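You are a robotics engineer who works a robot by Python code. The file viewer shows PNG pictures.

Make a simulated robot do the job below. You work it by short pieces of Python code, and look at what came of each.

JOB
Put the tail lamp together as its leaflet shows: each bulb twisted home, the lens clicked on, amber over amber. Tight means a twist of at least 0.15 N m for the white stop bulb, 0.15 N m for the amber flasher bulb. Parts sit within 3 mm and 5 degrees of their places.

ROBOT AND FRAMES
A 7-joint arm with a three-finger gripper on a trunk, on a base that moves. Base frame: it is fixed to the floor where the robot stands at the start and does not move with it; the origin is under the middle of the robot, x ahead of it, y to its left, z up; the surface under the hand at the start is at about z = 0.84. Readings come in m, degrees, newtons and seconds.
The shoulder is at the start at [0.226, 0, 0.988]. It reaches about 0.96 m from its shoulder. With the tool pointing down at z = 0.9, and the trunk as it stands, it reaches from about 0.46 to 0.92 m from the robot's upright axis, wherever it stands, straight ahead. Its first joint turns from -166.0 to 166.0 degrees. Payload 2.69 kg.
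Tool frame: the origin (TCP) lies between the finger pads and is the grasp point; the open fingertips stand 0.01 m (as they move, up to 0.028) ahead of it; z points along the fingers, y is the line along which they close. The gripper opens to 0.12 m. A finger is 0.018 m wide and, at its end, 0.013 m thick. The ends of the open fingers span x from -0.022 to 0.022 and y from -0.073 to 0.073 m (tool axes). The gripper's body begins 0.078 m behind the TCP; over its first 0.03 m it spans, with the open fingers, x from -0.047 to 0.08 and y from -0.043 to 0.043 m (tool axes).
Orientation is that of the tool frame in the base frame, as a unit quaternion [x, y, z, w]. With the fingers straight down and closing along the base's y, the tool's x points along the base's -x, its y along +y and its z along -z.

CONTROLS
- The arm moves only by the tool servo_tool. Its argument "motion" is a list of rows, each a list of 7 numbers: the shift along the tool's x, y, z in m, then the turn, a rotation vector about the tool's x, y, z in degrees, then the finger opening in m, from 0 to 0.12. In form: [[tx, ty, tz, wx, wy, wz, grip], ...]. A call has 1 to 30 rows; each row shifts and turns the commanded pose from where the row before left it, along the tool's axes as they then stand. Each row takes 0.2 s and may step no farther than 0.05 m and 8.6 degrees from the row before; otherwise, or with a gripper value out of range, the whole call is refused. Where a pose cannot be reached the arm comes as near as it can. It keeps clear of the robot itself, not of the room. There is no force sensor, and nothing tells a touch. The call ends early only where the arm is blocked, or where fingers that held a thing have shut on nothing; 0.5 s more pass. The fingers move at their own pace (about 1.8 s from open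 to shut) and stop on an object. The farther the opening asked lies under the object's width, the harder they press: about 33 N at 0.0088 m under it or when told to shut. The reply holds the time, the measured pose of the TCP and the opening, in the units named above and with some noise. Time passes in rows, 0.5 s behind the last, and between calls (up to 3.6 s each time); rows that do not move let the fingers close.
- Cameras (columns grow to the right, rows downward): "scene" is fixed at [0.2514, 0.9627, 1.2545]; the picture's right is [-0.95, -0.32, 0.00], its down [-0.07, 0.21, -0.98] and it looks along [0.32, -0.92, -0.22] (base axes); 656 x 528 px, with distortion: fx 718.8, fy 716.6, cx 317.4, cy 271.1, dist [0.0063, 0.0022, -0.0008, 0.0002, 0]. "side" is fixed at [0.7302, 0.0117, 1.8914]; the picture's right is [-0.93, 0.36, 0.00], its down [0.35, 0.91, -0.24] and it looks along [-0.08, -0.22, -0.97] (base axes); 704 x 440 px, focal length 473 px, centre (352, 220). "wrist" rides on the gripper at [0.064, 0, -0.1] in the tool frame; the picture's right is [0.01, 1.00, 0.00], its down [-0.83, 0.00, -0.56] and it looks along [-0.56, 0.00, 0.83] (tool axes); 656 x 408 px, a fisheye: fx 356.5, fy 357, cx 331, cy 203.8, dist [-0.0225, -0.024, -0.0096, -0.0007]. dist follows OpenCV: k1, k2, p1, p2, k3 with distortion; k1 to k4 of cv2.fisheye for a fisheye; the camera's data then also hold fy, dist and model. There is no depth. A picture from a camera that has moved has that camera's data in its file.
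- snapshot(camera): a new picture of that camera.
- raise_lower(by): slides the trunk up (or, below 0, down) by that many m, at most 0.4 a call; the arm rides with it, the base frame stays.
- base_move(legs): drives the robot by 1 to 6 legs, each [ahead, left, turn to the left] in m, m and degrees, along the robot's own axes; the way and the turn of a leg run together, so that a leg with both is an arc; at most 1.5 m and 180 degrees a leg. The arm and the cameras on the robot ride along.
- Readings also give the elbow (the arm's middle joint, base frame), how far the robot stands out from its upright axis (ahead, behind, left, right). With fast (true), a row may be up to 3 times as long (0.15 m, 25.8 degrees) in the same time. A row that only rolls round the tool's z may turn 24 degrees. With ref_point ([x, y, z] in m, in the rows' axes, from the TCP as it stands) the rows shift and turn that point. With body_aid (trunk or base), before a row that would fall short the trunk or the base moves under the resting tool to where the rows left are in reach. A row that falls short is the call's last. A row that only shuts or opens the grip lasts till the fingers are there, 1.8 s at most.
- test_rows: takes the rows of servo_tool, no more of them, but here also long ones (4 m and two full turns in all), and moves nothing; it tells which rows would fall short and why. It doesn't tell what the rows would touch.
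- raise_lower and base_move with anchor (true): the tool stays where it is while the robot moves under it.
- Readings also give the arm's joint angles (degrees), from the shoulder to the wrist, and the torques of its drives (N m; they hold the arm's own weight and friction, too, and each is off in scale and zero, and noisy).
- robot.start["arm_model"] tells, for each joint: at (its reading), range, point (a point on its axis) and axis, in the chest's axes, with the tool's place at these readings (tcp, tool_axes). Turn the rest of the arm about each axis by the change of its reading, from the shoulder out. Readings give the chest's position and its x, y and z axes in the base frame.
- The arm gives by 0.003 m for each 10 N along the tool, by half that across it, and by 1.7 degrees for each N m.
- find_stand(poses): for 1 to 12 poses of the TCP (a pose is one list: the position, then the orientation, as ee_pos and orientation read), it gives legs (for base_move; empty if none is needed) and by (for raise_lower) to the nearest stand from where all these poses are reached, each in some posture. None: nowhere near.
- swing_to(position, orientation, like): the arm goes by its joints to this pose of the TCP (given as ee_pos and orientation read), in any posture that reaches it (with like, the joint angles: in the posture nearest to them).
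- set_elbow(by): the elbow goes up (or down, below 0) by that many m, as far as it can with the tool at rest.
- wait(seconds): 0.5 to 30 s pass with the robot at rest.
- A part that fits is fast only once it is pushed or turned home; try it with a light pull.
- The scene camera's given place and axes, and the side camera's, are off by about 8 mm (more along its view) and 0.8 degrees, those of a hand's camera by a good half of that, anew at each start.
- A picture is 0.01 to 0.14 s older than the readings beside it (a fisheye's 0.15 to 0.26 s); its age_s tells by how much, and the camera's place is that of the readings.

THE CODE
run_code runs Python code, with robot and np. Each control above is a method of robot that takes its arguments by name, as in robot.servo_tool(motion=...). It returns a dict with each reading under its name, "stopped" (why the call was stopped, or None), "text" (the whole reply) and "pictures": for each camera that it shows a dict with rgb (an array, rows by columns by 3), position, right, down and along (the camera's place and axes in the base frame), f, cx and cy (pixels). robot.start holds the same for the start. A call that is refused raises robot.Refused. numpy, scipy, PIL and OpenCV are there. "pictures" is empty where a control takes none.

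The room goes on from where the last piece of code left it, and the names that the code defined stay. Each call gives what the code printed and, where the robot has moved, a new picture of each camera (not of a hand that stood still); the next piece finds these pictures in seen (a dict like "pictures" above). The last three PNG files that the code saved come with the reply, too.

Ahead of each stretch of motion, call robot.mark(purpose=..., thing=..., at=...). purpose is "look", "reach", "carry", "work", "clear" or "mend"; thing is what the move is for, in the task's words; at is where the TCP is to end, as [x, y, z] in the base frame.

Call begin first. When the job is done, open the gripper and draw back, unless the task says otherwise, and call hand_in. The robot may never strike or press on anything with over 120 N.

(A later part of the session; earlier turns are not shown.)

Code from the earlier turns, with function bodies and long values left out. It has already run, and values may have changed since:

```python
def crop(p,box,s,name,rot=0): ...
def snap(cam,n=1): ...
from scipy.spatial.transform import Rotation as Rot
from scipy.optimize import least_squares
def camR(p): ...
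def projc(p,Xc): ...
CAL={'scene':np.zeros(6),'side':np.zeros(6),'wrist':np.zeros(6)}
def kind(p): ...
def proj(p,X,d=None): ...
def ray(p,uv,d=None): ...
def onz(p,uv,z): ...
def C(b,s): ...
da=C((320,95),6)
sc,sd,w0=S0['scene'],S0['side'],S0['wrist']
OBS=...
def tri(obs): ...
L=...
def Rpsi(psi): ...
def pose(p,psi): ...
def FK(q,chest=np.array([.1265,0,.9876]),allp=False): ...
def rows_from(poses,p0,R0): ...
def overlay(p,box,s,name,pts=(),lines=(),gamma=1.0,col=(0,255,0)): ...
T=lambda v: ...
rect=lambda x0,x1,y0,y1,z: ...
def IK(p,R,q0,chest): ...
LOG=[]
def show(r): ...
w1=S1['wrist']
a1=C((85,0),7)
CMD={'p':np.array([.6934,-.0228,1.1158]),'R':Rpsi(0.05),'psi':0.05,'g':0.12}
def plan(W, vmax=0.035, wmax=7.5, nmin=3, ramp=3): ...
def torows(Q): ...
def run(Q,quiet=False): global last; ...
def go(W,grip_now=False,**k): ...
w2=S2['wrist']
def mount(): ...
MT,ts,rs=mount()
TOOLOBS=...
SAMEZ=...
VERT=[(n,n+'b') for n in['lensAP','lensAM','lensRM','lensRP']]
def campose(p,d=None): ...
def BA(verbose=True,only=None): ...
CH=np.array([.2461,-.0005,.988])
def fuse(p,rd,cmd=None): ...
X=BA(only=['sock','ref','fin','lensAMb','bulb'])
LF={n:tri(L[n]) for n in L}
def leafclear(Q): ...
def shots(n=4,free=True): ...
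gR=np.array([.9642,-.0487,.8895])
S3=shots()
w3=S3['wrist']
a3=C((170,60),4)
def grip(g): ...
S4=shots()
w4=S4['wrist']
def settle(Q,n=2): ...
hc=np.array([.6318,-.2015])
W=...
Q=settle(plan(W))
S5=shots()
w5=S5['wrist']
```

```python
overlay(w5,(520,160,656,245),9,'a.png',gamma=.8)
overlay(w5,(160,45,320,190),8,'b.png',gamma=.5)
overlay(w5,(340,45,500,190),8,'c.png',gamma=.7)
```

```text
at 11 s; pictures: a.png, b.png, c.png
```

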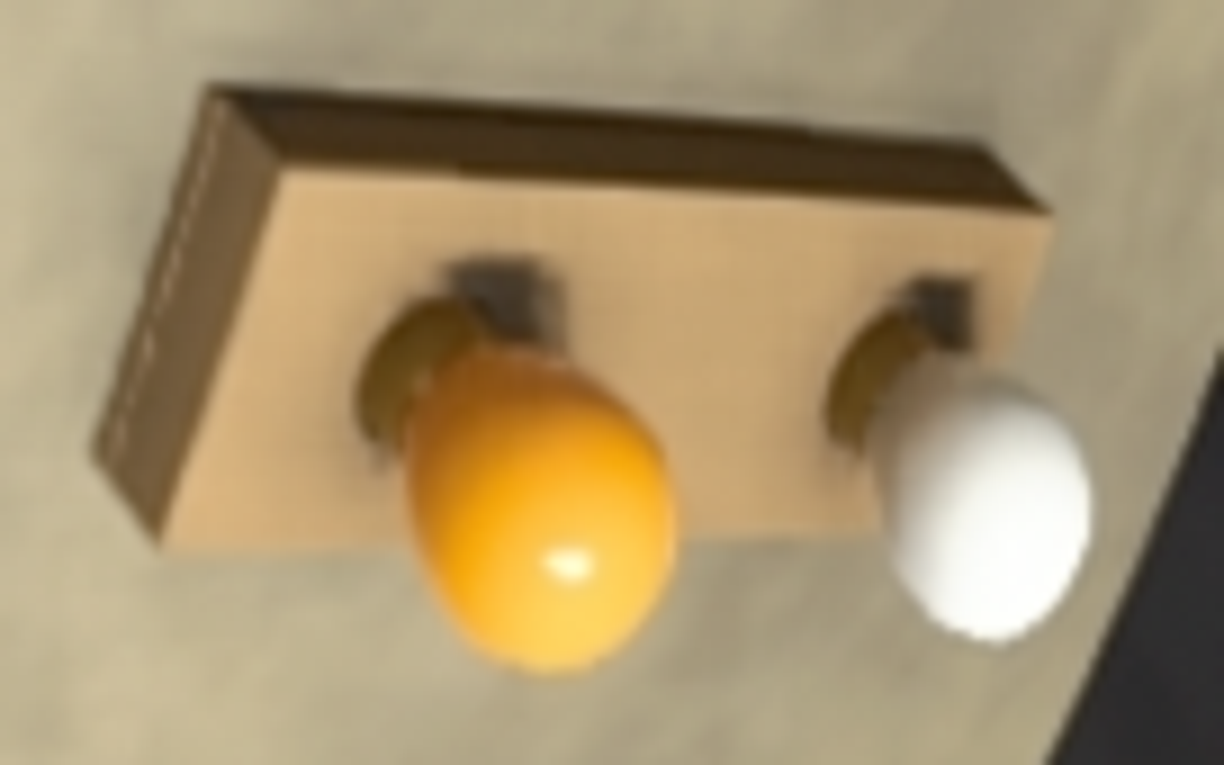

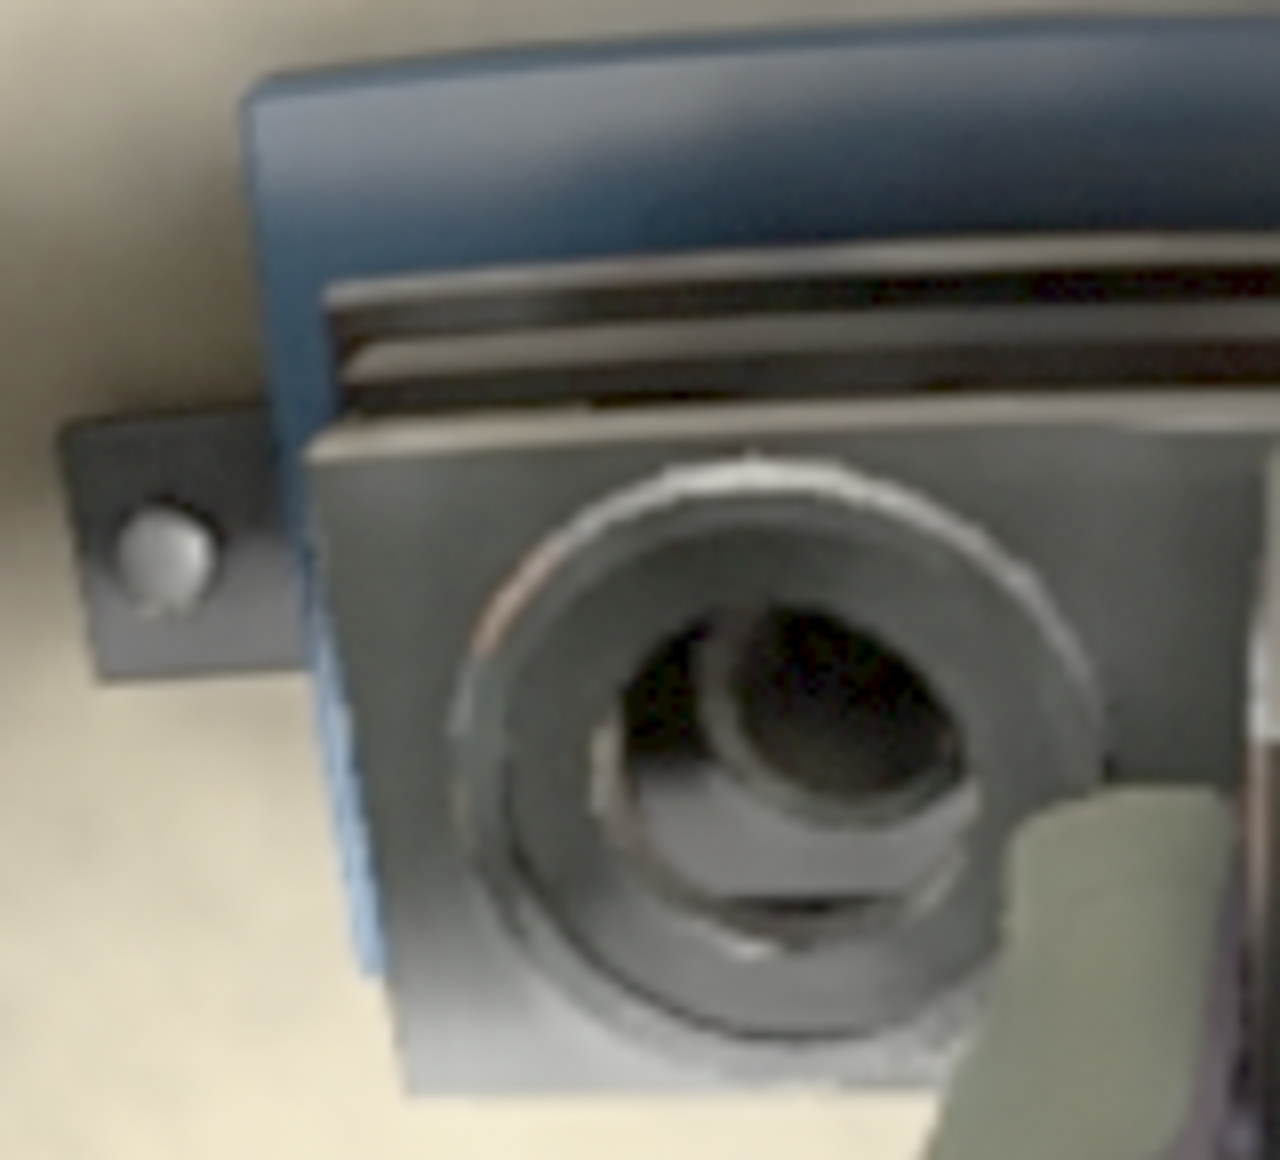

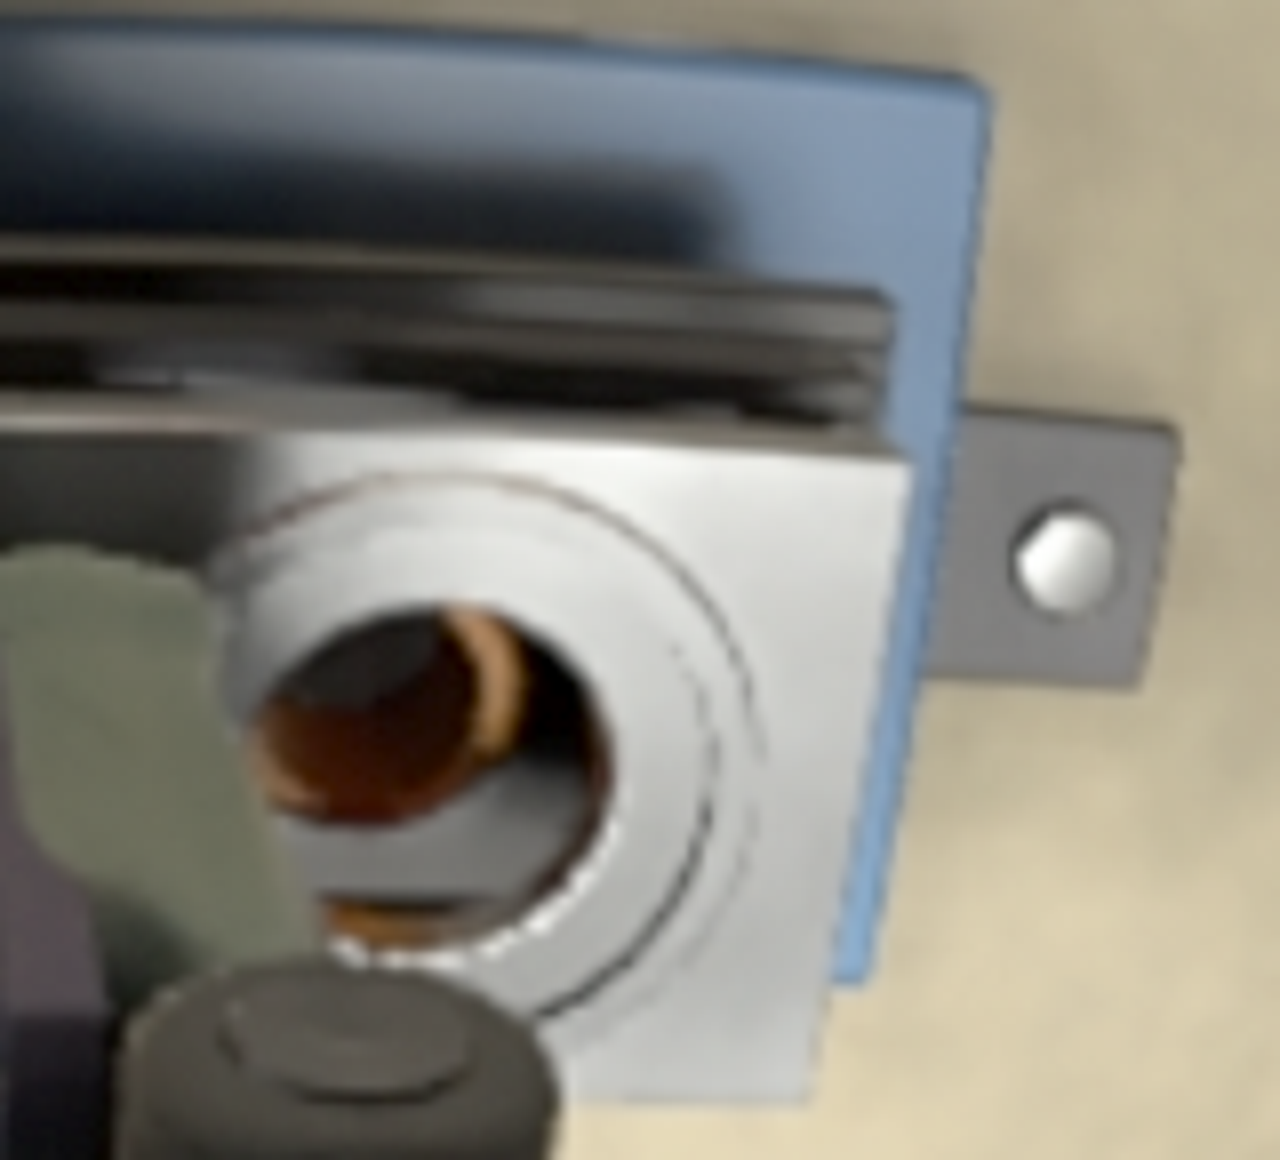

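```python
b5=C((160,45),8); c5=C((340,45),8); a5=C((520,160),9); l4=C((520,150),6)
for n,uv in {'plFP':b5(243,102),'plNP':b5(364,977),'scrP':b5(165,560),'plNM':c5(868,987),'scrM':c5(1067,562),'blkFP':a5(283,165),'blkNP':a5(160,551)}.items(): OBS[n].append((w5,uv))
OBS['sockW'].append((w5,b5(859,680),1.)); OBS['sockA'].append((w5,c5(366,680),1.))
OBS['bulbA'].append((w5,a5(548,528),1.5)); OBS['bulbW'].append((w5,a5(990,515),1.5))
OBS['plFM']=[(w5,c5(993,95)),(sd,da(98,592)),(w1,a1(135,324))]; SAMEZ[2].append('plFM')
OBS['blkFM']=[(w5,a5(1054,213)),(sd,da(240,76),.8)]; SAMEZ[4].append('blkFM')
for n,u4,u3 in [('lensAMb',(375,117),(367,83)),('lensAM',(587,343),(582,301)),('lensAP',(264,807),(267,769)),('lensAPb',(106,546),(106,512)),('lensRP',(737,887),(742,851))]:
    OBS[n].append((w4,l4(*u4))); OBS[n].append((w3,l4(*u3)))
w1['stale']=3; w2['stale']=8; w3['stale']=6
import inspect
def BA(verbose=True,only=None):
    names=list(OBS); X0=np.array([X[n] if n in X else tri(OBS[n]) for n in names]); cams=['scene','side','wrist']; idx={n:i for i,n in enumerate(names)}
    sig={'scene':np.r_[.006,.006,.01,[np.radians(.6)]*3],'side':np.r_[.006,.006,.01,[np.radians(.6)]*3],'wrist':np.r_[.003,.003,.005,[np.radians(.35)]*3]}
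    pics={}
    for n in names:
        for o in OBS[n]: pics.setdefault(id(o[0]),[o[0],[],[],[]]); e=pics[id(o[0])]; e[1].append(idx[n]); e[2].append(o[1]); e[3].append(o[2] if len(o)>2 else .4)
    wl=[k for k in pics if kind(pics[k][0])=='wrist']; nw=len(wl); o0=19+6*nw
    sn=np.array([np.r_[[.0005]*3,[np.radians(.08)]*3]*pics[k][0].get('stale',1) for k in wl])
    def f(x):
        D={c:x[6*i:6*i+6] for i,c in enumerate(cams)}; zt=x[18]; Dn=x[19:o0].reshape(-1,6); Xx=x[o0:].reshape(-1,3); r=[]
        for k,(p,ii,uv,sg) in pics.items():
            d=D[kind(p)]+(Dn[wl.index(k)] if k in wl else 0)
            r.append(((proj(p,Xx[ii],d)-np.array(uv))/np.array(sg)[:,None]).ravel())
        r.append(((proj(MT,[[a[0],a[1],zt] for a,_ in TOOLOBS],D['wrist'])-np.array([u for _,u in TOOLOBS]))/2.0).ravel()); r.append([(zt-.0278)/.0007])
        for c in cams: r.append(D[c]/sig[c])
        r.append((Dn/sn).ravel())
        for g in SAMEZ: z=Xx[[idx[n] for n in g],2]; r.append((z-z.mean())/.0003)
        for a,b in VERT: r.append((Xx[idx[a],:2]-Xx[idx[b],:2])/.0004)
        return np.concatenate(r)
    s=least_squares(f,np.r_[np.concatenate([CAL[c] for c in cams]),.0278,np.zeros(6*nw),X0.ravel()],loss='soft_l1',f_scale=2.,x_scale='jac')
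    for i,c in enumerate(cams): CAL[c]=s.x[6*i:6*i+6]
    for j,k in enumerate(wl): pics[k][0]['dn']=s.x[19+6*j:25+6*j]
    sdv=np.sqrt(np.diag(np.linalg.inv(s.jac.T@s.jac))); Xr=dict(zip(names,s.x[o0:].reshape(-1,3)))
    if verbose:
        print('cost',s.cost,len(s.fun)-len(s.x),'zt',s.x[18])
        for i,c in enumerate(cams): print(c,(CAL[c][:3]*1000).round(1),np.degrees(CAL[c][3:]).round(2),'sd',(sdv[6*i:6*i+3]*1000).round(1),np.degrees(sdv[6*i+3:6*i+6]).round(2))
        for k in wl: d=pics[k][0]['dn']; print(' dn',(d[:3]*1000).round(1),np.degrees(d[3:]).round(2))
        print('tool res',(proj(MT,[[a[0],a[1],s.x[18]] for a,_ in TOOLOBS],CAL['wrist'])-np.array([u for _,u in TOOLOBS])).round(1).tolist())
        for j,n in enumerate(names):
            if only is None or any(n.startswith(o) for o in only): print(n,Xr[n],(sdv[o0+3*j:o0+3+3*j]*1000).round(1),[float(np.linalg.norm(proj(o[0],Xr[n])[0]-o[1]).round(1)) for o in OBS[n]])
    return Xr
X=BA()
rl=(np.linalg.norm(X['refNP']-X['refFP'])+np.linalg.norm(X['refNM']-X['refFM']))/2; rw=(np.linalg.norm(X['refNP']-X['refNM'])+np.linalg.norm(X['refFP']-X['refFM']))/2
fw=np.linalg.norm(X['finP']-X['finM']); fh=X['finP'][2]-X['refNP'][2]; print(rl,rw,fw,fh)
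a5b=C((170,40),4); s5=C((265,275),9)
# object frame: x along long axis (76 deg), y = toward robot
ob=[(w5,(rl/2,-rw/2,0),b5(305,464)),(w5,(rl/2,rw/2,0),b5(407,1096)),(w5,(-rl/2,-rw/2,0),c5(912,463)),(w5,(-rl/2,rw/2,0),c5(809,1104)),(w5,(0,-fw/2,fh),a5b(624,390)),(w5,(0,fw/2,fh),a5b(623,760)),(sc,(rl/2,-rw/2,0),s5(272,490)),(sc,(rl/2,rw/2,0),s5(452,535))]
def fitpose(ob,p0,yaw,tilt=True):
    def f(x):
        R=Rot.from_euler('xyz',x[3:],degrees=True); return np.r_[np.concatenate([proj(p,x[:3]+R.apply(m))[0]-uv for p,m,uv in ob]),x[3:5]*(0.3 if tilt else 1e3)]
    s=least_squares(f,np.r_[p0,0,0,yaw],x_scale='jac'); print(s.x,s.fun.round(1)); return s.x
xr=fitpose(ob,[.632,-.2,.9],76); xr2=fitpose(ob,[.632,-.2,.9],76,False)
ang=lambda d:np.degrees(np.arctan2(d[1],d[0]))
print('sock',(X['sockW']+X['sockA'])/2,ang(X['sockW']-X['sockA']),np.linalg.norm(X['sockW']-X['sockA']))
print('scr',(X['scrP']+X['scrM'])/2,ang(X['scrP']-X['scrM']))
print('pl',np.mean([X[n] for n in SAMEZ[2]],0),ang(X['plFP']+X['plNP']-X['plFM']-X['plNM']),np.linalg.norm(X['plFP']-X['plFM']),np.linalg.norm(X['plFP']-X['plNP']))
```

```text
cost 58.451204468442434 222 zt 0.02792228176417748
scene [ 2.  -1.7 12.8] [ 0.76  0.16 -0.13] sd [2.8 2.7 2.2] [0.12 0.13 0.12]
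side [ 1.   3.4 -3.4] [-0.15  0.31 -0.43] sd [4.4 4.3 2.1] [0.23 0.24 0.14]
wrist [ 1.1  0.4 -7.3] [0.39 0.4  0.03] sd [0.4 0.6 1.2] [0.13 0.11 0.11]
 dn [ 0.3  0.2 -0.1] [-0.02  0.04  0.05]
 dn [-0.3 -0.4 -1.1] [-0.07  0.03  0.08]
 dn [ 0.1 -0.2  0.1] [ 0.04  0.01 -0.04]
 dn [ 1.5 -0.8 -0.3] [ 0.2  -0.02  0.02]
 dn [ 0.1 -0.1  0. ] [ 0.02 -0.01 -0.02]
 dn [-0.2  1.5 -1.9] [ 0.04 -0.04  0.19]
tool res [[0.2, -0.2], [0.4, 2.0], [-0.5, -1.0], [-1.2, 0.1], [-0.6, -0.8], [-1.0, 1.2]]
sockW [ 0.6378 -0.1704  0.8788] [0.5 0.5 1.4] [0.3, 0.1, 0.2, 0.2, 0.9]
sockA [ 0.6227 -0.2322  0.8788] [0.5 0.6 1.4] [0.4, 0.2, 0.3, 0.2, 0.9]
bulbA [ 0.5262 -0.3758  0.8773] [0.8 1.2 1.6] [0.3, 0.4, 0.3, 0.5]
bulbW [ 0.5095 -0.4431  0.8773] [1.  1.4 1.6] [0.0, 0.1, 0.0, 0.4]
plFP [ 0.6875 -0.128   0.8433] [0.5 0.5 1.4] [0.8, 0.4, 0.5, 0.4, 0.5]
plNP [ 0.6117 -0.1098  0.8433] [0.5 0.5 1.4] [0.1, 0.6, 0.5, 0.4]
plNM [ 0.5718 -0.2737  0.8435] [0.6 0.7 1.4] [0.5, 0.6, 0.1, 0.4]
scrP [ 0.6527 -0.1069  0.8421] [0.5 0.5 1.4] [0.1, 0.5, 0.2, 0.2, 0.3]
scrM [ 0.607  -0.2953  0.842 ] [0.6 0.7 1.5] [0.2, 0.2, 0.1]
blkFP [ 0.5508 -0.3572  0.8521] [0.8 0.9 1.5] [0.2, 0.1, 0.5, 0.2]
blkNP [ 0.5123 -0.3481  0.8522] [0.8 0.9 1.5] [0.2, 0.3, 0.5, 0.2]
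blkNM [ 0.4845 -0.4636  0.8522] [1.  1.5 1.5] [0.2, 0.3, 0.3]
lensAP [0.8467 0.0528 0.8784] [0.6 0.6 1.4] [0.3, 0.3, 0.4, 0.6, 0.1, 0.2, 0.3]
lensAM [0.8161 0.0039 0.8785] [0.6 0.5 1.4] [0.3, 0.4, 0.3, 0.2, 0.6, 0.3, 0.1]
lensRM [0.7043 0.0754 0.8784] [0.6 0.6 1.4] [0.2, 0.3, 0.3, 0.1]
lensRP [0.7347 0.1238 0.8782] [0.7 0.6 1.4] [0.4, 0.8, 0.3, 0.2, 0.4, 0.3, 0.2]
lensRMb [0.7044 0.0753 0.8374] [0.6 0.6 1.4] [0.1, 0.2, 0.1]
lensRPb [0.735  0.1238 0.8375] [0.8 0.7 1.5] [0.1, 0.7]
refNP [ 0.911  -0.0118  0.8407] [0.7 0.7 1.6] [0.4, 0.7, 0.1, 0.3, 0.3]
refNM [ 0.8991 -0.0535  0.8406] [0.6 0.6 1.6] [1.2, 0.1, 0.6, 0.7, 0.2]
refFP [ 1.025  -0.045   0.8405] [0.9 0.8 1.6] [0.4, 0.1, 0.3, 0.3, 0.2]
refHoleN [ 0.9316 -0.0408  0.8417] [0.7 0.7 1.6] [0.1, 0.0, 0.1, 0.2, 0.0]
finP [ 0.9677 -0.0302  0.8821] [0.7 0.8 1.6] [0.3, 0.4, 0.2, 0.3, 0.4, 0.1]
finM [ 0.9567 -0.0683  0.882 ] [0.7 0.7 1.6] [0.1, 0.1, 0.8, 0.8, 0.4, 0.1]
refFM [ 1.013  -0.0863  0.8406] [0.8 0.8 1.6] [0.1, 0.1, 0.5, 0.2]
refHoleF [ 0.9924 -0.0585  0.8426] [1.1 1.  4.5] [0.1, 0.3]
lensAMb [0.8161 0.004  0.8374] [0.6 0.5 1.4] [0.1, 0.3, 0.7, 0.2, 0.1]
lensAPb [0.8467 0.0525 0.837 ] [0.6 0.7 1.5] [0.5, 0.7, 0.2, 0.2]
plFM [ 0.6479 -0.2925  0.8435] [0.6 0.7 1.5] [0.1, 0.3, 0.4]
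blkFM [ 0.5225 -0.4734  0.8521] [1.1 1.5 1.5] [0.1, 0.7]
0.11866144648639244 0.04320819815236973 0.03964934405618268 0.04143405939050704
[ 0.633  -0.2021  0.9014 -0.5103 -0.5184 76.084 ] [ 0.3 -0.6  0.1  0.3 -0.1  0.1 -0.2 -0.3 -0.2 -0.  -0.   0.4 -0.4  0.2  0.9 -0.5 -0.2 -0.2]
[ 0.6329 -0.2022  0.9016 -0.     -0.     76.2143] [ 0.9 -0.6  0.5  0.5  0.4  0.3  0.5  0.5 -1.1 -0.8 -0.6  0.3 -0.3  0.5  1.1 -0.4 -0.  -0. ]
sock [ 0.6303 -0.2013  0.8788] 76.23030539341788 0.06355097735163118
scr [ 0.6299 -0.2011  0.8421] 76.36525267986292
pl [ 0.6297 -0.201   0.8434] 76.39752325457022 0.16914248065595872 0.07792587119069336
at 11 s; pictures: none, as the robot has not moved
```

```python
t=CMD['p']+[-.0028,.0009,-.0135]
Q=settle(plan([(CMD['p']+[-.0022,.0007,-.005],166.45,0),(t,166.5,0)],vmax=.008,ramp=1.5))
r=run(Q)
S6=shots(); w6=S6['wrist']
overlay(w6,(150,50,310,195),8,'a.png',[X[n] for n in X],gamma=.5)
overlay(w6,(345,50,505,195),8,'b.png',[X[n] for n in X],gamma=.7)
overlay(S6['scene'],(275,300,375,382),12,'c.png',gamma=.55)
```

```text
t 12.5 pos [0.6289, -0.1999, 0.9381] rpy [ -0.24   0.09 166.67] w 0.006 stop None
  q [-34.2, 112.0, 68.7, 125.3, 60.0, 93.5, -82.8] tau [0.79, 12.35, -8.65, -3.48, 0.04, -0.2, -0.04] base [0.1196, -0.0017, 0.3] chest [0.2461, -0.0004, 0.9883]
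  cmd [  0.629   -0.2006   0.9365 166.5      0.    ] err mm [-0.1  0.7  1.6]
fused [ 0.6289 -0.2003  0.9371] [ -0.23   0.12 166.64] cam [-0.1  0.1  0.3] ee [-0.   0.4  1. ] fk [-0.2 -1.2  0.9]
at 13 s; pictures: scene, wrist, side, a.png, b.png, c.png
```

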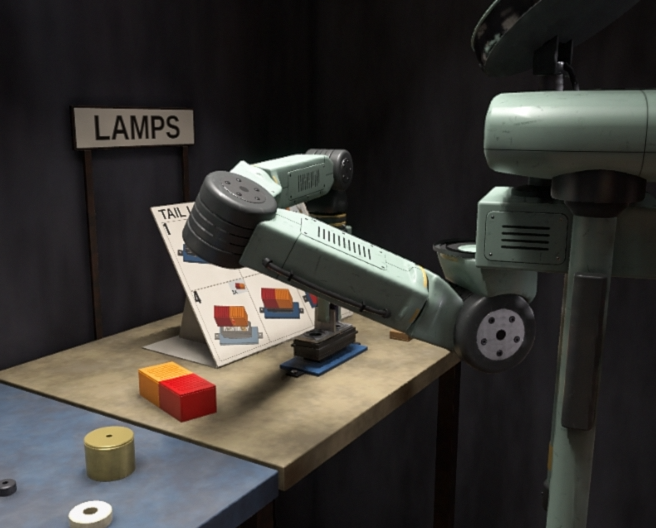

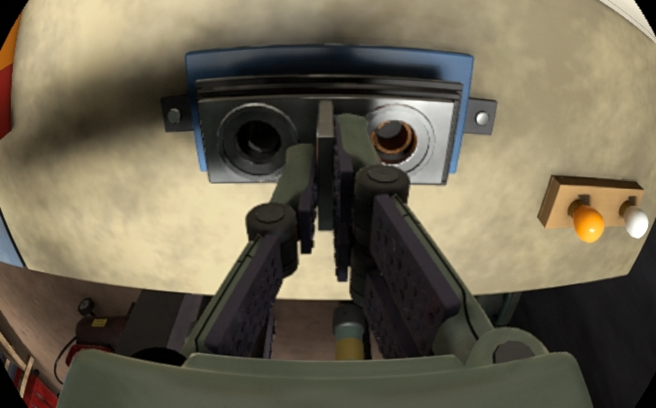

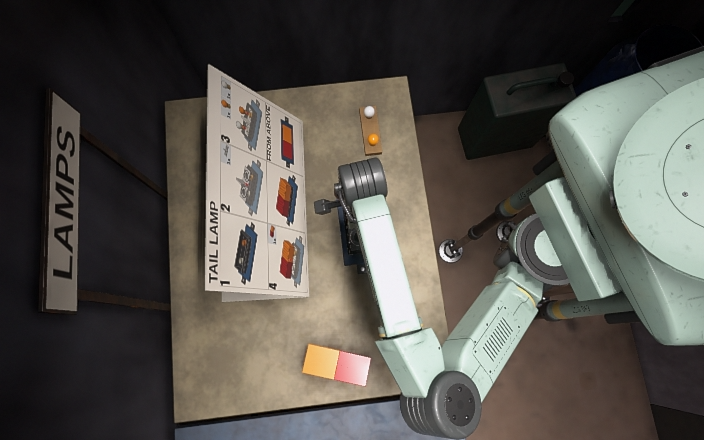

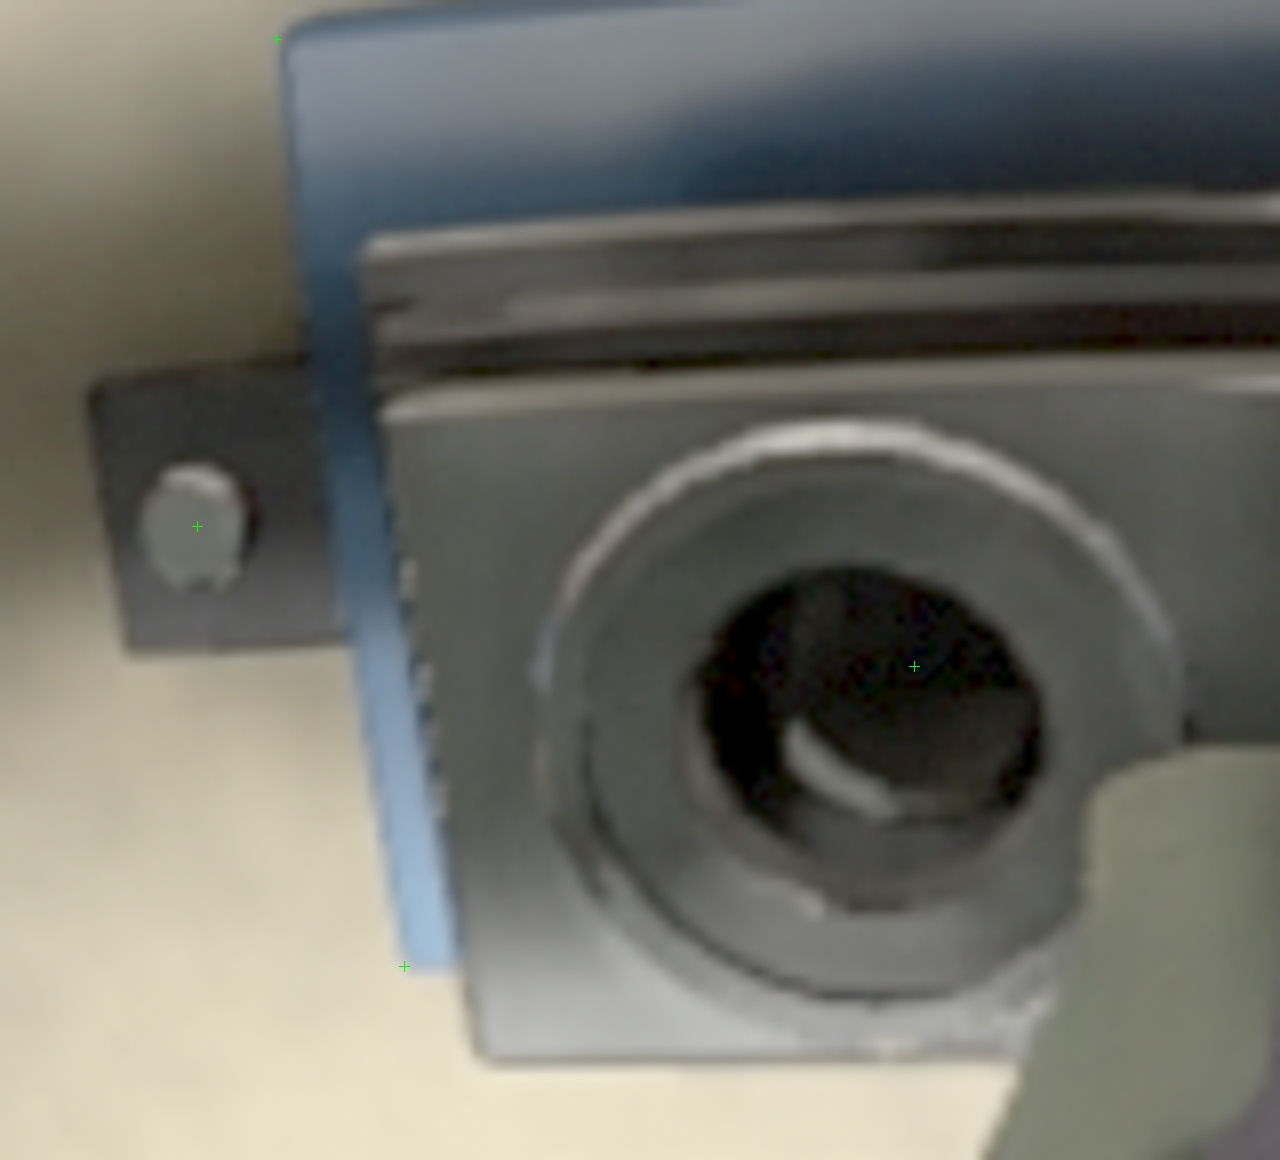

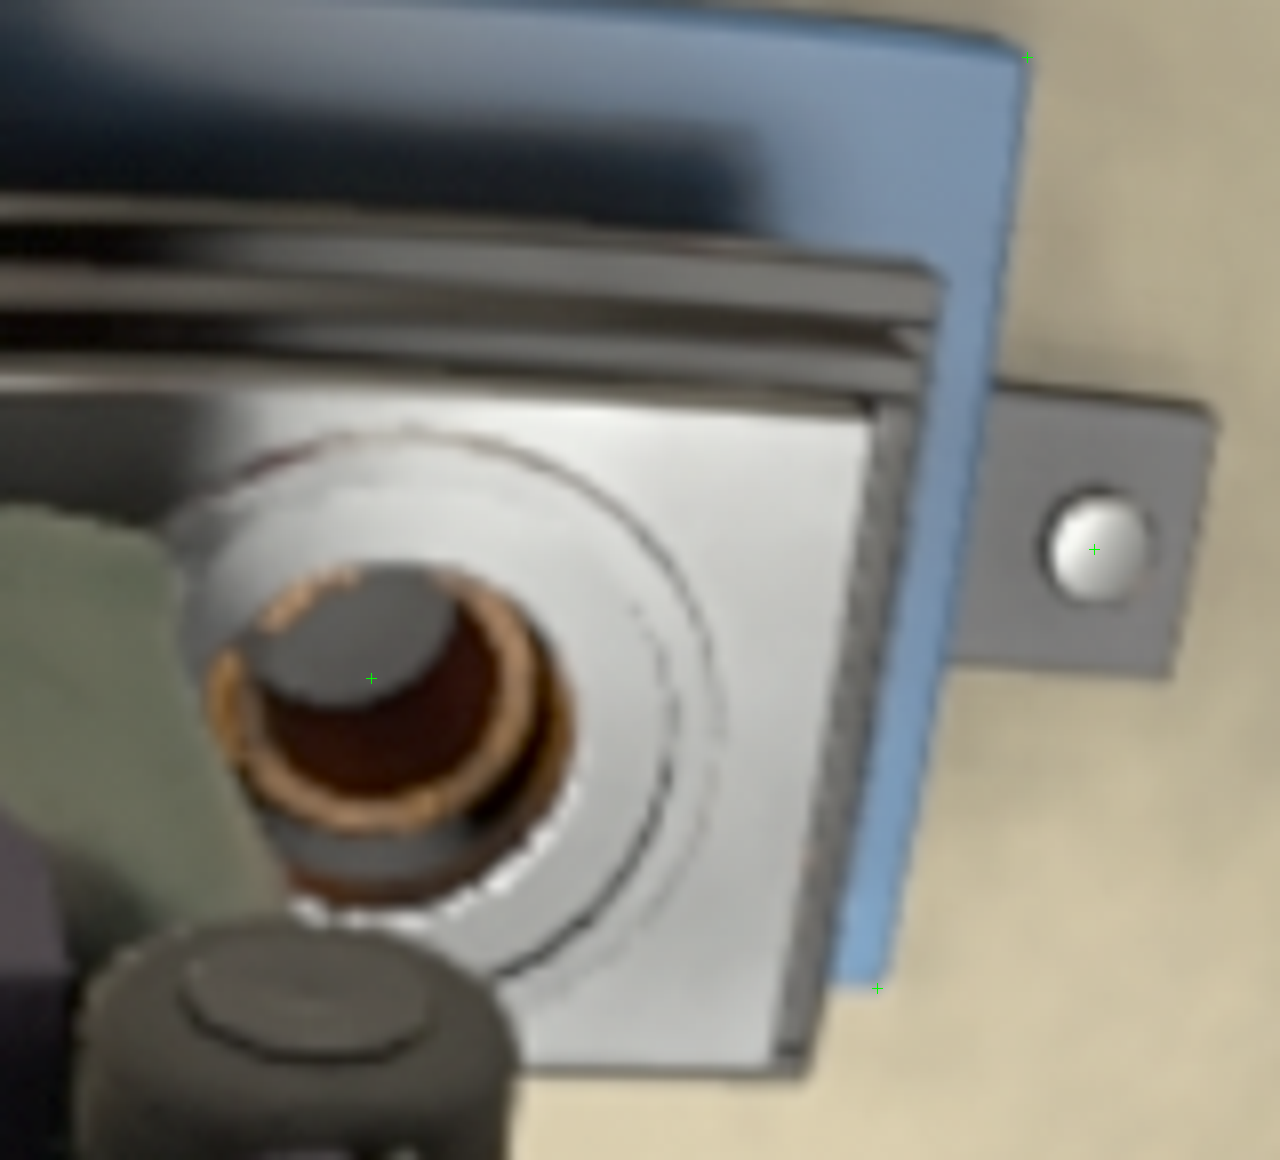

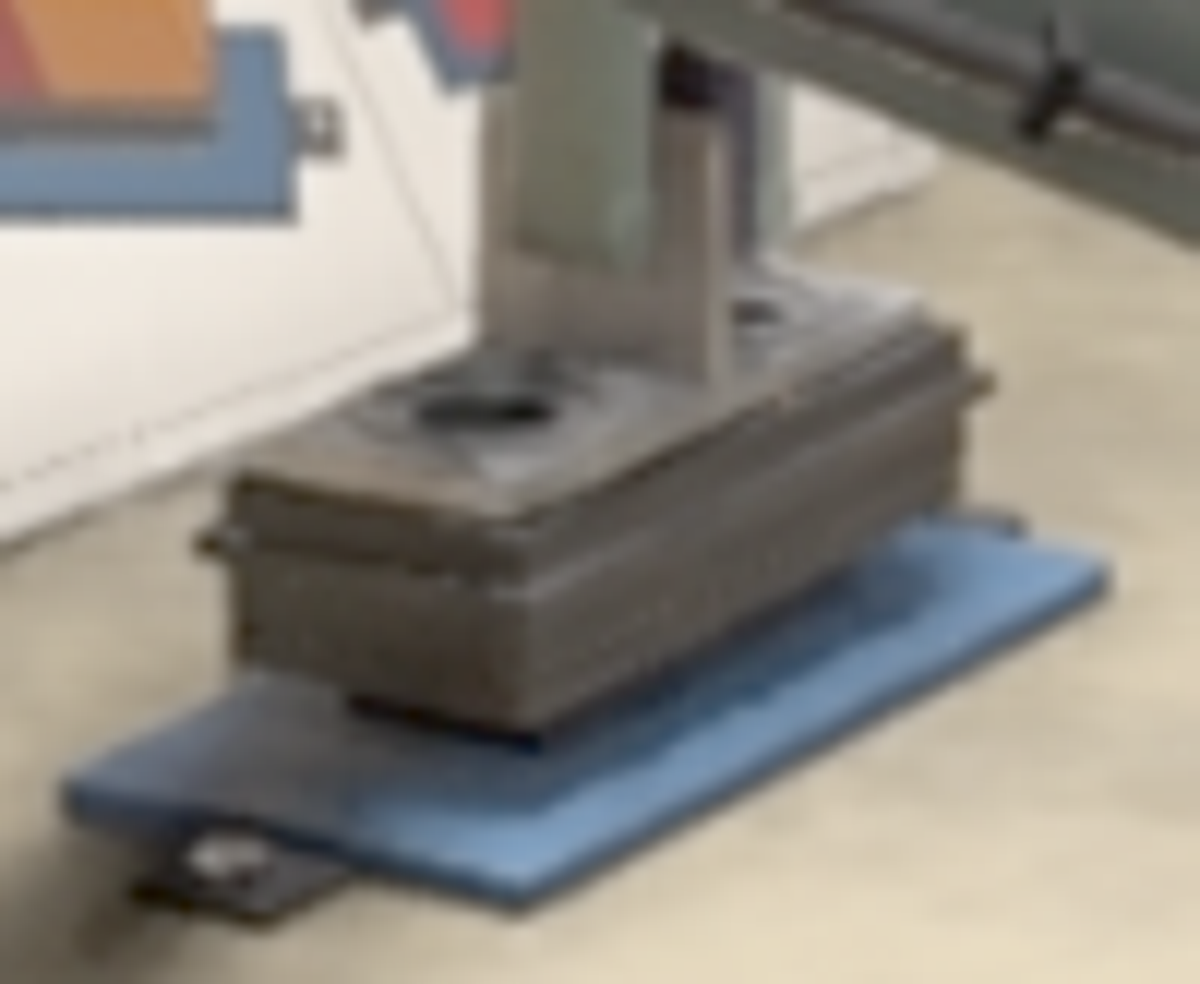

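```python
a6=C((150,50),8); b6=C((345,50),8); s6=C((275,300),12); s0=C((275,315),12); w0b=C((100,70),7)
for n,uv in {'plFP':a6(279,42),'plNP':a6(403,970),'scrP':a6(193,528),'plNM':b6(885,990),'plFM':b6(1033,59),'scrM':b6(1101,549),'sockA':b6(376,682)}.items(): OBS[n].append((w6,uv))
OBS['rimFM']=[(w6,b6(925,352),.7),(sc,s0(690,103),.7),(w0,w0b(124,483),.7)]
OBS['rimNM']=[(w6,b6(806,1081)),(sc,s0(962,147))]
OBS['rimFP']=[(w6,a6(372,327),.7),(sc,s0(228,297)),(w5,b5(345,352),1.5)]
OBS['rimNP']=[(w6,a6(478,1067),.7),(sc,s0(527,352),.8)]
SAMEZ.append(['rimFM','rimNM','rimFP','rimNP'])
X=BA(only=['sock','rim','scr','pl'])
ob=[(w6,(rl/2,-rw/2,0),a6(384,423)),(w6,(rl/2,rw/2,0),a6(486,1055)),(w6,(-rl/2,-rw/2,0),b6(871,422)),(w6,(-rl/2,rw/2,0),b6(769,1064)),(sc,(rl/2,-rw/2,0),s6(238,468)),(sc,(-rl/2,rw/2,0),s6(925,295))]
xr=fitpose(ob,[.632,-.2,.9],76); xr2=fitpose(ob,[.632,-.2,.9],76,False)
def hous():
    print('sock',(X['sockW']+X['sockA'])/2,ang(X['sockW']-X['sockA']),np.linalg.norm(X['sockW']-X['sockA']))
    print('scr',(X['scrP']+X['scrM'])/2,ang(X['scrP']-X['scrM']))
    for k in('pl','rim'): print(k,np.mean([X[k+n] for n in('FP','NP','FM','NM')],0),ang(X[k+'FP']+X[k+'NP']-X[k+'FM']-X[k+'NM']),np.linalg.norm(X[k+'FP']-X[k+'FM']),np.linalg.norm(X[k+'NP']-X[k+'NM']),np.linalg.norm(X[k+'FP']-X[k+'NP']),np.linalg.norm(X[k+'FM']-X[k+'NM']))
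hous()
```

```text
cost 64.78147512399214 248 zt 0.02791441272474387
scene [ 2.1 -1.1 13.1] [ 0.8   0.14 -0.19] sd [2.8 2.7 2.2] [0.12 0.13 0.11]
side [ 1.   3.1 -3.3] [-0.16  0.3  -0.45] sd [4.4 4.3 2. ] [0.23 0.24 0.13]
wrist [ 1.1  0.4 -7.1] [ 0.42  0.4  -0.  ] sd [0.4 0.6 1.1] [0.12 0.11 0.11]
 dn [ 0.2  0.3 -0.1] [-0.03  0.03  0.04]
 dn [-0.3 -0.3 -1.2] [-0.08  0.02  0.09]
 dn [ 0.2 -0.1 -0.1] [ 0.03  0.03 -0.04]
 dn [-0.1 -0.2  0.4] [ 0.01 -0.01  0.01]
 dn [ 1.5 -0.9 -0.3] [ 0.19 -0.01  0.03]
 dn [ 0.1 -0.1 -0. ] [ 0.02 -0.01 -0.02]
 dn [-0.2  1.5 -2. ] [ 0.04 -0.03  0.2 ]
tool res [[0.2, -0.3], [0.4, 1.9], [-0.4, -1.1], [-1.1, 0.1], [-0.5, -0.8], [-0.9, 1.3]]
sockW [ 0.6379 -0.1705  0.8791] [0.4 0.5 1.3] [0.3, 0.1, 0.2, 0.2, 1.0]
sockA [ 0.6228 -0.2322  0.8791] [0.4 0.5 1.3] [0.4, 0.2, 0.3, 0.2, 1.0, 0.1]
plFP [ 0.6873 -0.1281  0.8435] [0.4 0.4 1.4] [0.8, 0.5, 0.5, 0.5, 0.4, 0.3]
plNP [ 0.6117 -0.1099  0.8436] [0.5 0.5 1.4] [0.2, 0.6, 0.5, 0.3, 0.1]
plNM [ 0.5719 -0.2739  0.8438] [0.5 0.6 1.4] [0.5, 0.6, 0.1, 0.4, 0.2]
scrP [ 0.6528 -0.1069  0.8424] [0.4 0.4 1.4] [0.1, 0.6, 0.2, 0.2, 0.1, 0.3]
scrM [ 0.6072 -0.2953  0.8423] [0.5 0.6 1.4] [0.2, 0.2, 0.1, 0.2]
plFM [ 0.648  -0.2925  0.8437] [0.5 0.6 1.4] [0.0, 0.3, 0.4, 0.1]
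rimFM [ 0.64   -0.268   0.8846] [0.5 0.6 1.4] [0.3, 0.9, 0.4]
rimNM [ 0.5914 -0.2564  0.8848] [0.6 0.6 1.4] [0.1, 0.4]
rimFP [ 0.6699 -0.1466  0.8848] [0.5 0.6 1.4] [0.3, 0.7, 1.9]
rimNP [ 0.6206 -0.1344  0.8848] [0.6 0.7 1.4] [0.1, 0.7]
[ 0.6306 -0.1996  0.8892 -0.5118  1.1209 77.179 ] [-0.2 -0.3  0.3 -0.1 -0.4 -0.2  0.   0.3  1.3 -0.7  0.2 -0.1 -0.2  0.3]
[ 0.6305 -0.2     0.8891 -0.      0.     76.7985] [ 0.1 -0.6 -0.   0.4 -0.3 -0.2 -0.1 -0.   1.3 -1.3  0.5  0.5 -0.   0. ]
sock [ 0.6303 -0.2013  0.8791] 76.21905682384725 0.06350977703830031
scr [ 0.63   -0.2011  0.8424] 76.41586477207392
pl [ 0.6297 -0.2011  0.8437] 76.44870078663206 0.16896325961227113 0.16875859515853953 0.077807518963374 0.07826304800110366
rim [ 0.6305 -0.2013  0.8848] 76.35206408498084 0.12505543064425081 0.12545810053878712 0.05087841050516757 0.05000825875453358
at 13 s; pictures: none, as the robot has not moved
```

```python
def jac(q):
    q=np.array(q,float); p,R=FK(q,CH); J=np.zeros((6,7))
    for i in range(7):
        d=q.copy(); d[i]+=.01; p2,R2=FK(d,CH); J[:3,i]=(p2-p)/np.radians(.01); J[3:,i]=Rot.from_matrix(R2@R.T).as_rotvec()/np.radians(.01)
    return J
def force(a,ref):
    J=jac(a['joint angles']); dt=np.array(a['joint torques'])-np.array(ref['joint torques'])
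    w=1/np.array([.3,.3,.3,.2,.08,.08,.05]); A=J[[0,1,2,5]].T
    F=np.linalg.lstsq(A*w[:,None],dt*w,rcond=None)[0]; p,R=FK(a['joint angles'],CH)
    print('  F',F.round(2),'fk',p,(Rot.from_matrix(R)*Rpsi(0).inv()).as_euler('xyz',degrees=True).round(2)); return F
ref=LOG[-1]; force(ref,ref)
c=CMD['p']+[-.0003,-.0013,0]
Q=np.array([np.r_[c+[0,0,dz],166.1,0] for dz in(0,-.001,-.003,-.006,-.009,-.012,-.015,-.018,-.0195,-.0195)])
r=run(Q); force(LOG[-1],ref)
S7=shots(free=False); w7=S7['wrist']
overlay(w7,(150,50,505,215),3.6,'a.png',[X[n] for n in X],gamma=.6)
overlay(S7['scene'],(275,300,375,382),12,'c.png',gamma=.55)
```

```text
F [0. 0. 0. 0.] fk [ 0.6287 -0.2016  0.9381] [ -0.16   0.06 166.62]
t 14.8 pos [0.6289, -0.202, 0.9167] rpy [ -0.21  -0.14 166.33] w 0.006 stop None
  q [-33.8, 110.9, 71.4, 126.8, 62.2, 91.7, -83.0] tau [0.19, 12.73, -8.43, -3.26, 0.92, -0.33, 0.11] base [0.1196, -0.0017, 0.3] chest [0.2459, -0.0004, 0.9883]
  cmd [  0.6287  -0.2019   0.917  166.1      0.    ] err mm [ 0.2 -0.1 -0.3]
  F [ 3.21 -0.74 -2.81 -0.18] fk [ 0.6287 -0.2027  0.9169] [ -0.26  -0.17 166.19]
fused [ 0.6285 -0.2014  0.9172] [ -0.25  -0.15 166.27] cam [-0.4  0.6  0.5] ee [ 0.4 -0.6 -0.5] fk [ 0.2 -1.3 -0.3]
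at 15 s; pictures: scene, wrist, side, a.png, c.png
```

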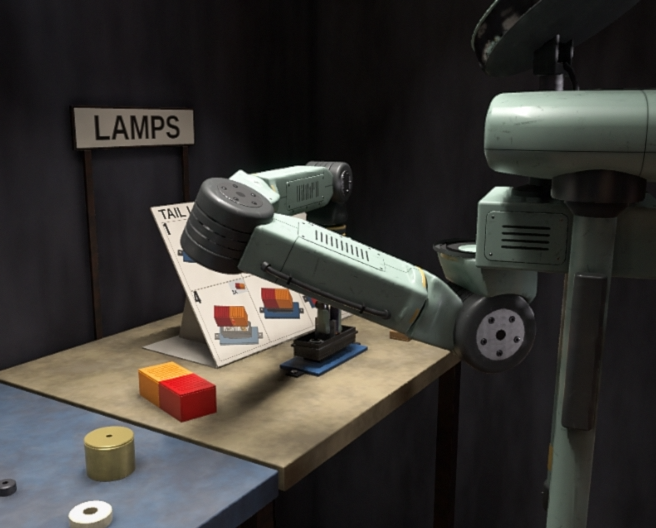

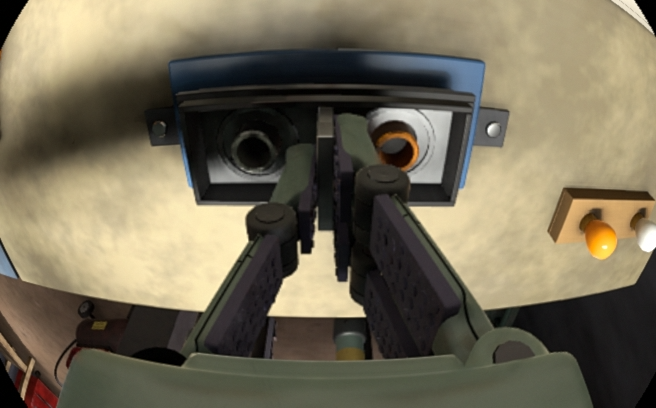

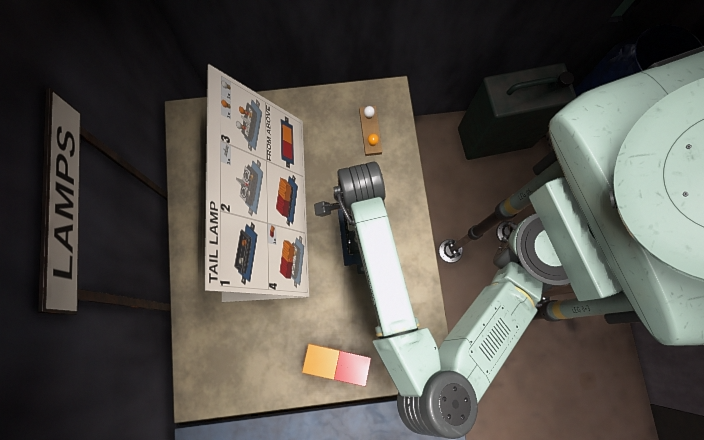

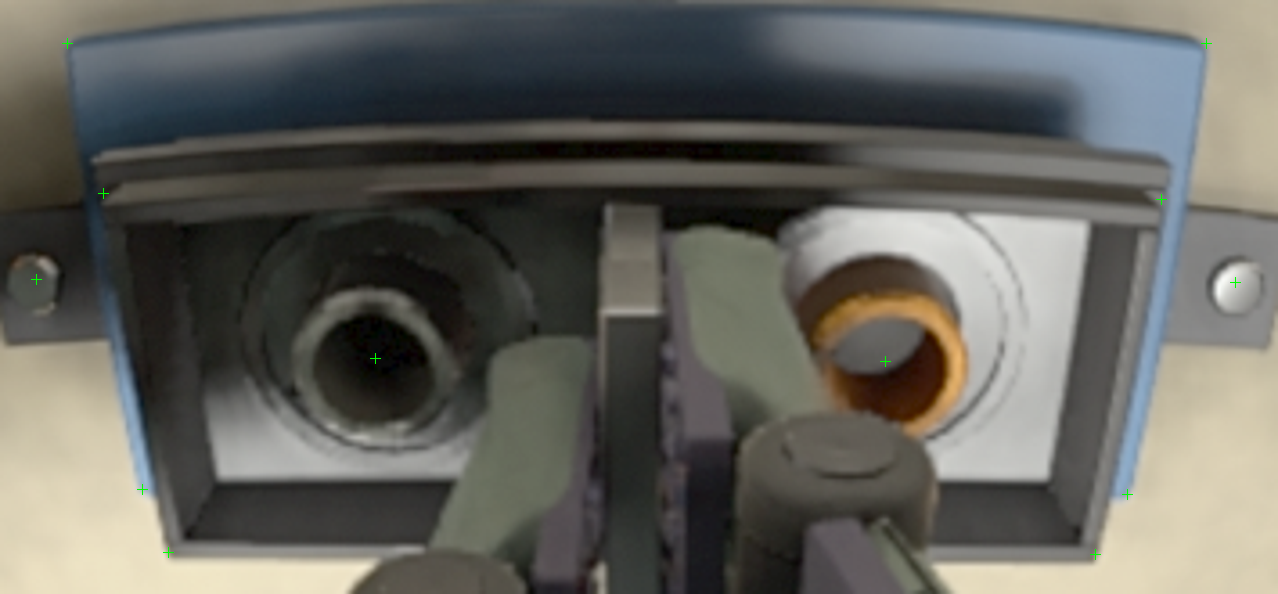

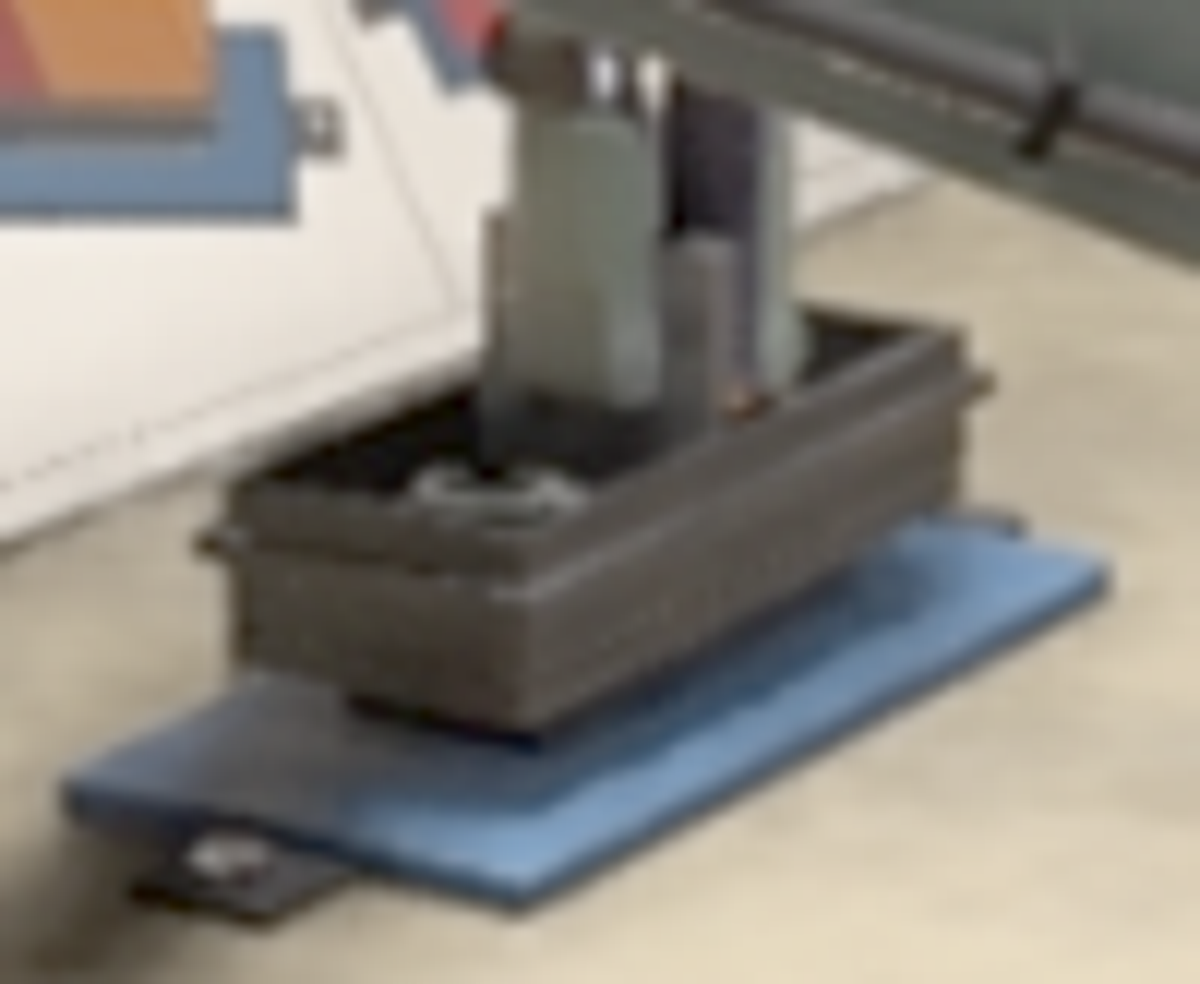

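```python
robot.mark(purpose='work',thing='reflector',at=(CMD['p']+[0,0,-.004]).tolist())
c=CMD['p'].copy()
Q=np.array([np.r_[c+[-.0002,0,dz],166.1,0] for dz in(-.0015,-.003,-.004,-.004)])
r=run(Q); force(LOG[-1],ref)
S8=shots(free=False); w8=S8['wrist']
overlay(w8,(150,50,505,215),3.6,'a.png',[X[n] for n in X],gamma=.6)
```

```text
t 15.7 pos [0.6285, -0.2021, 0.9156] rpy [ -0.1   -0.13 166.33] w 0.006 stop None
  q [-34.0, 110.7, 71.5, 127.1, 62.5, 91.4, -83.0] tau [1.38, 12.98, -6.95, -2.5, 0.24, -0.37, 0.09] base [0.1196, -0.0017, 0.3] chest [0.2459, -0.0003, 0.9884]
  cmd [  0.6285  -0.2019   0.913  166.1      0.    ] err mm [-0.  -0.2  2.6]
  F [ 0.59 -0.75 -5.33 -0.15] fk [ 0.6288 -0.2024  0.9151] [ -0.05  -0.05 166.17]
fused [ 0.6283 -0.201   0.9154] [ -0.05  -0.05 166.27] cam [-0.2  1.1 -0.2] ee [ 0.2 -1.1  0.2] fk [ 0.4 -1.5 -0.3]
at 16 s; pictures: scene, wrist, side, a.png
```

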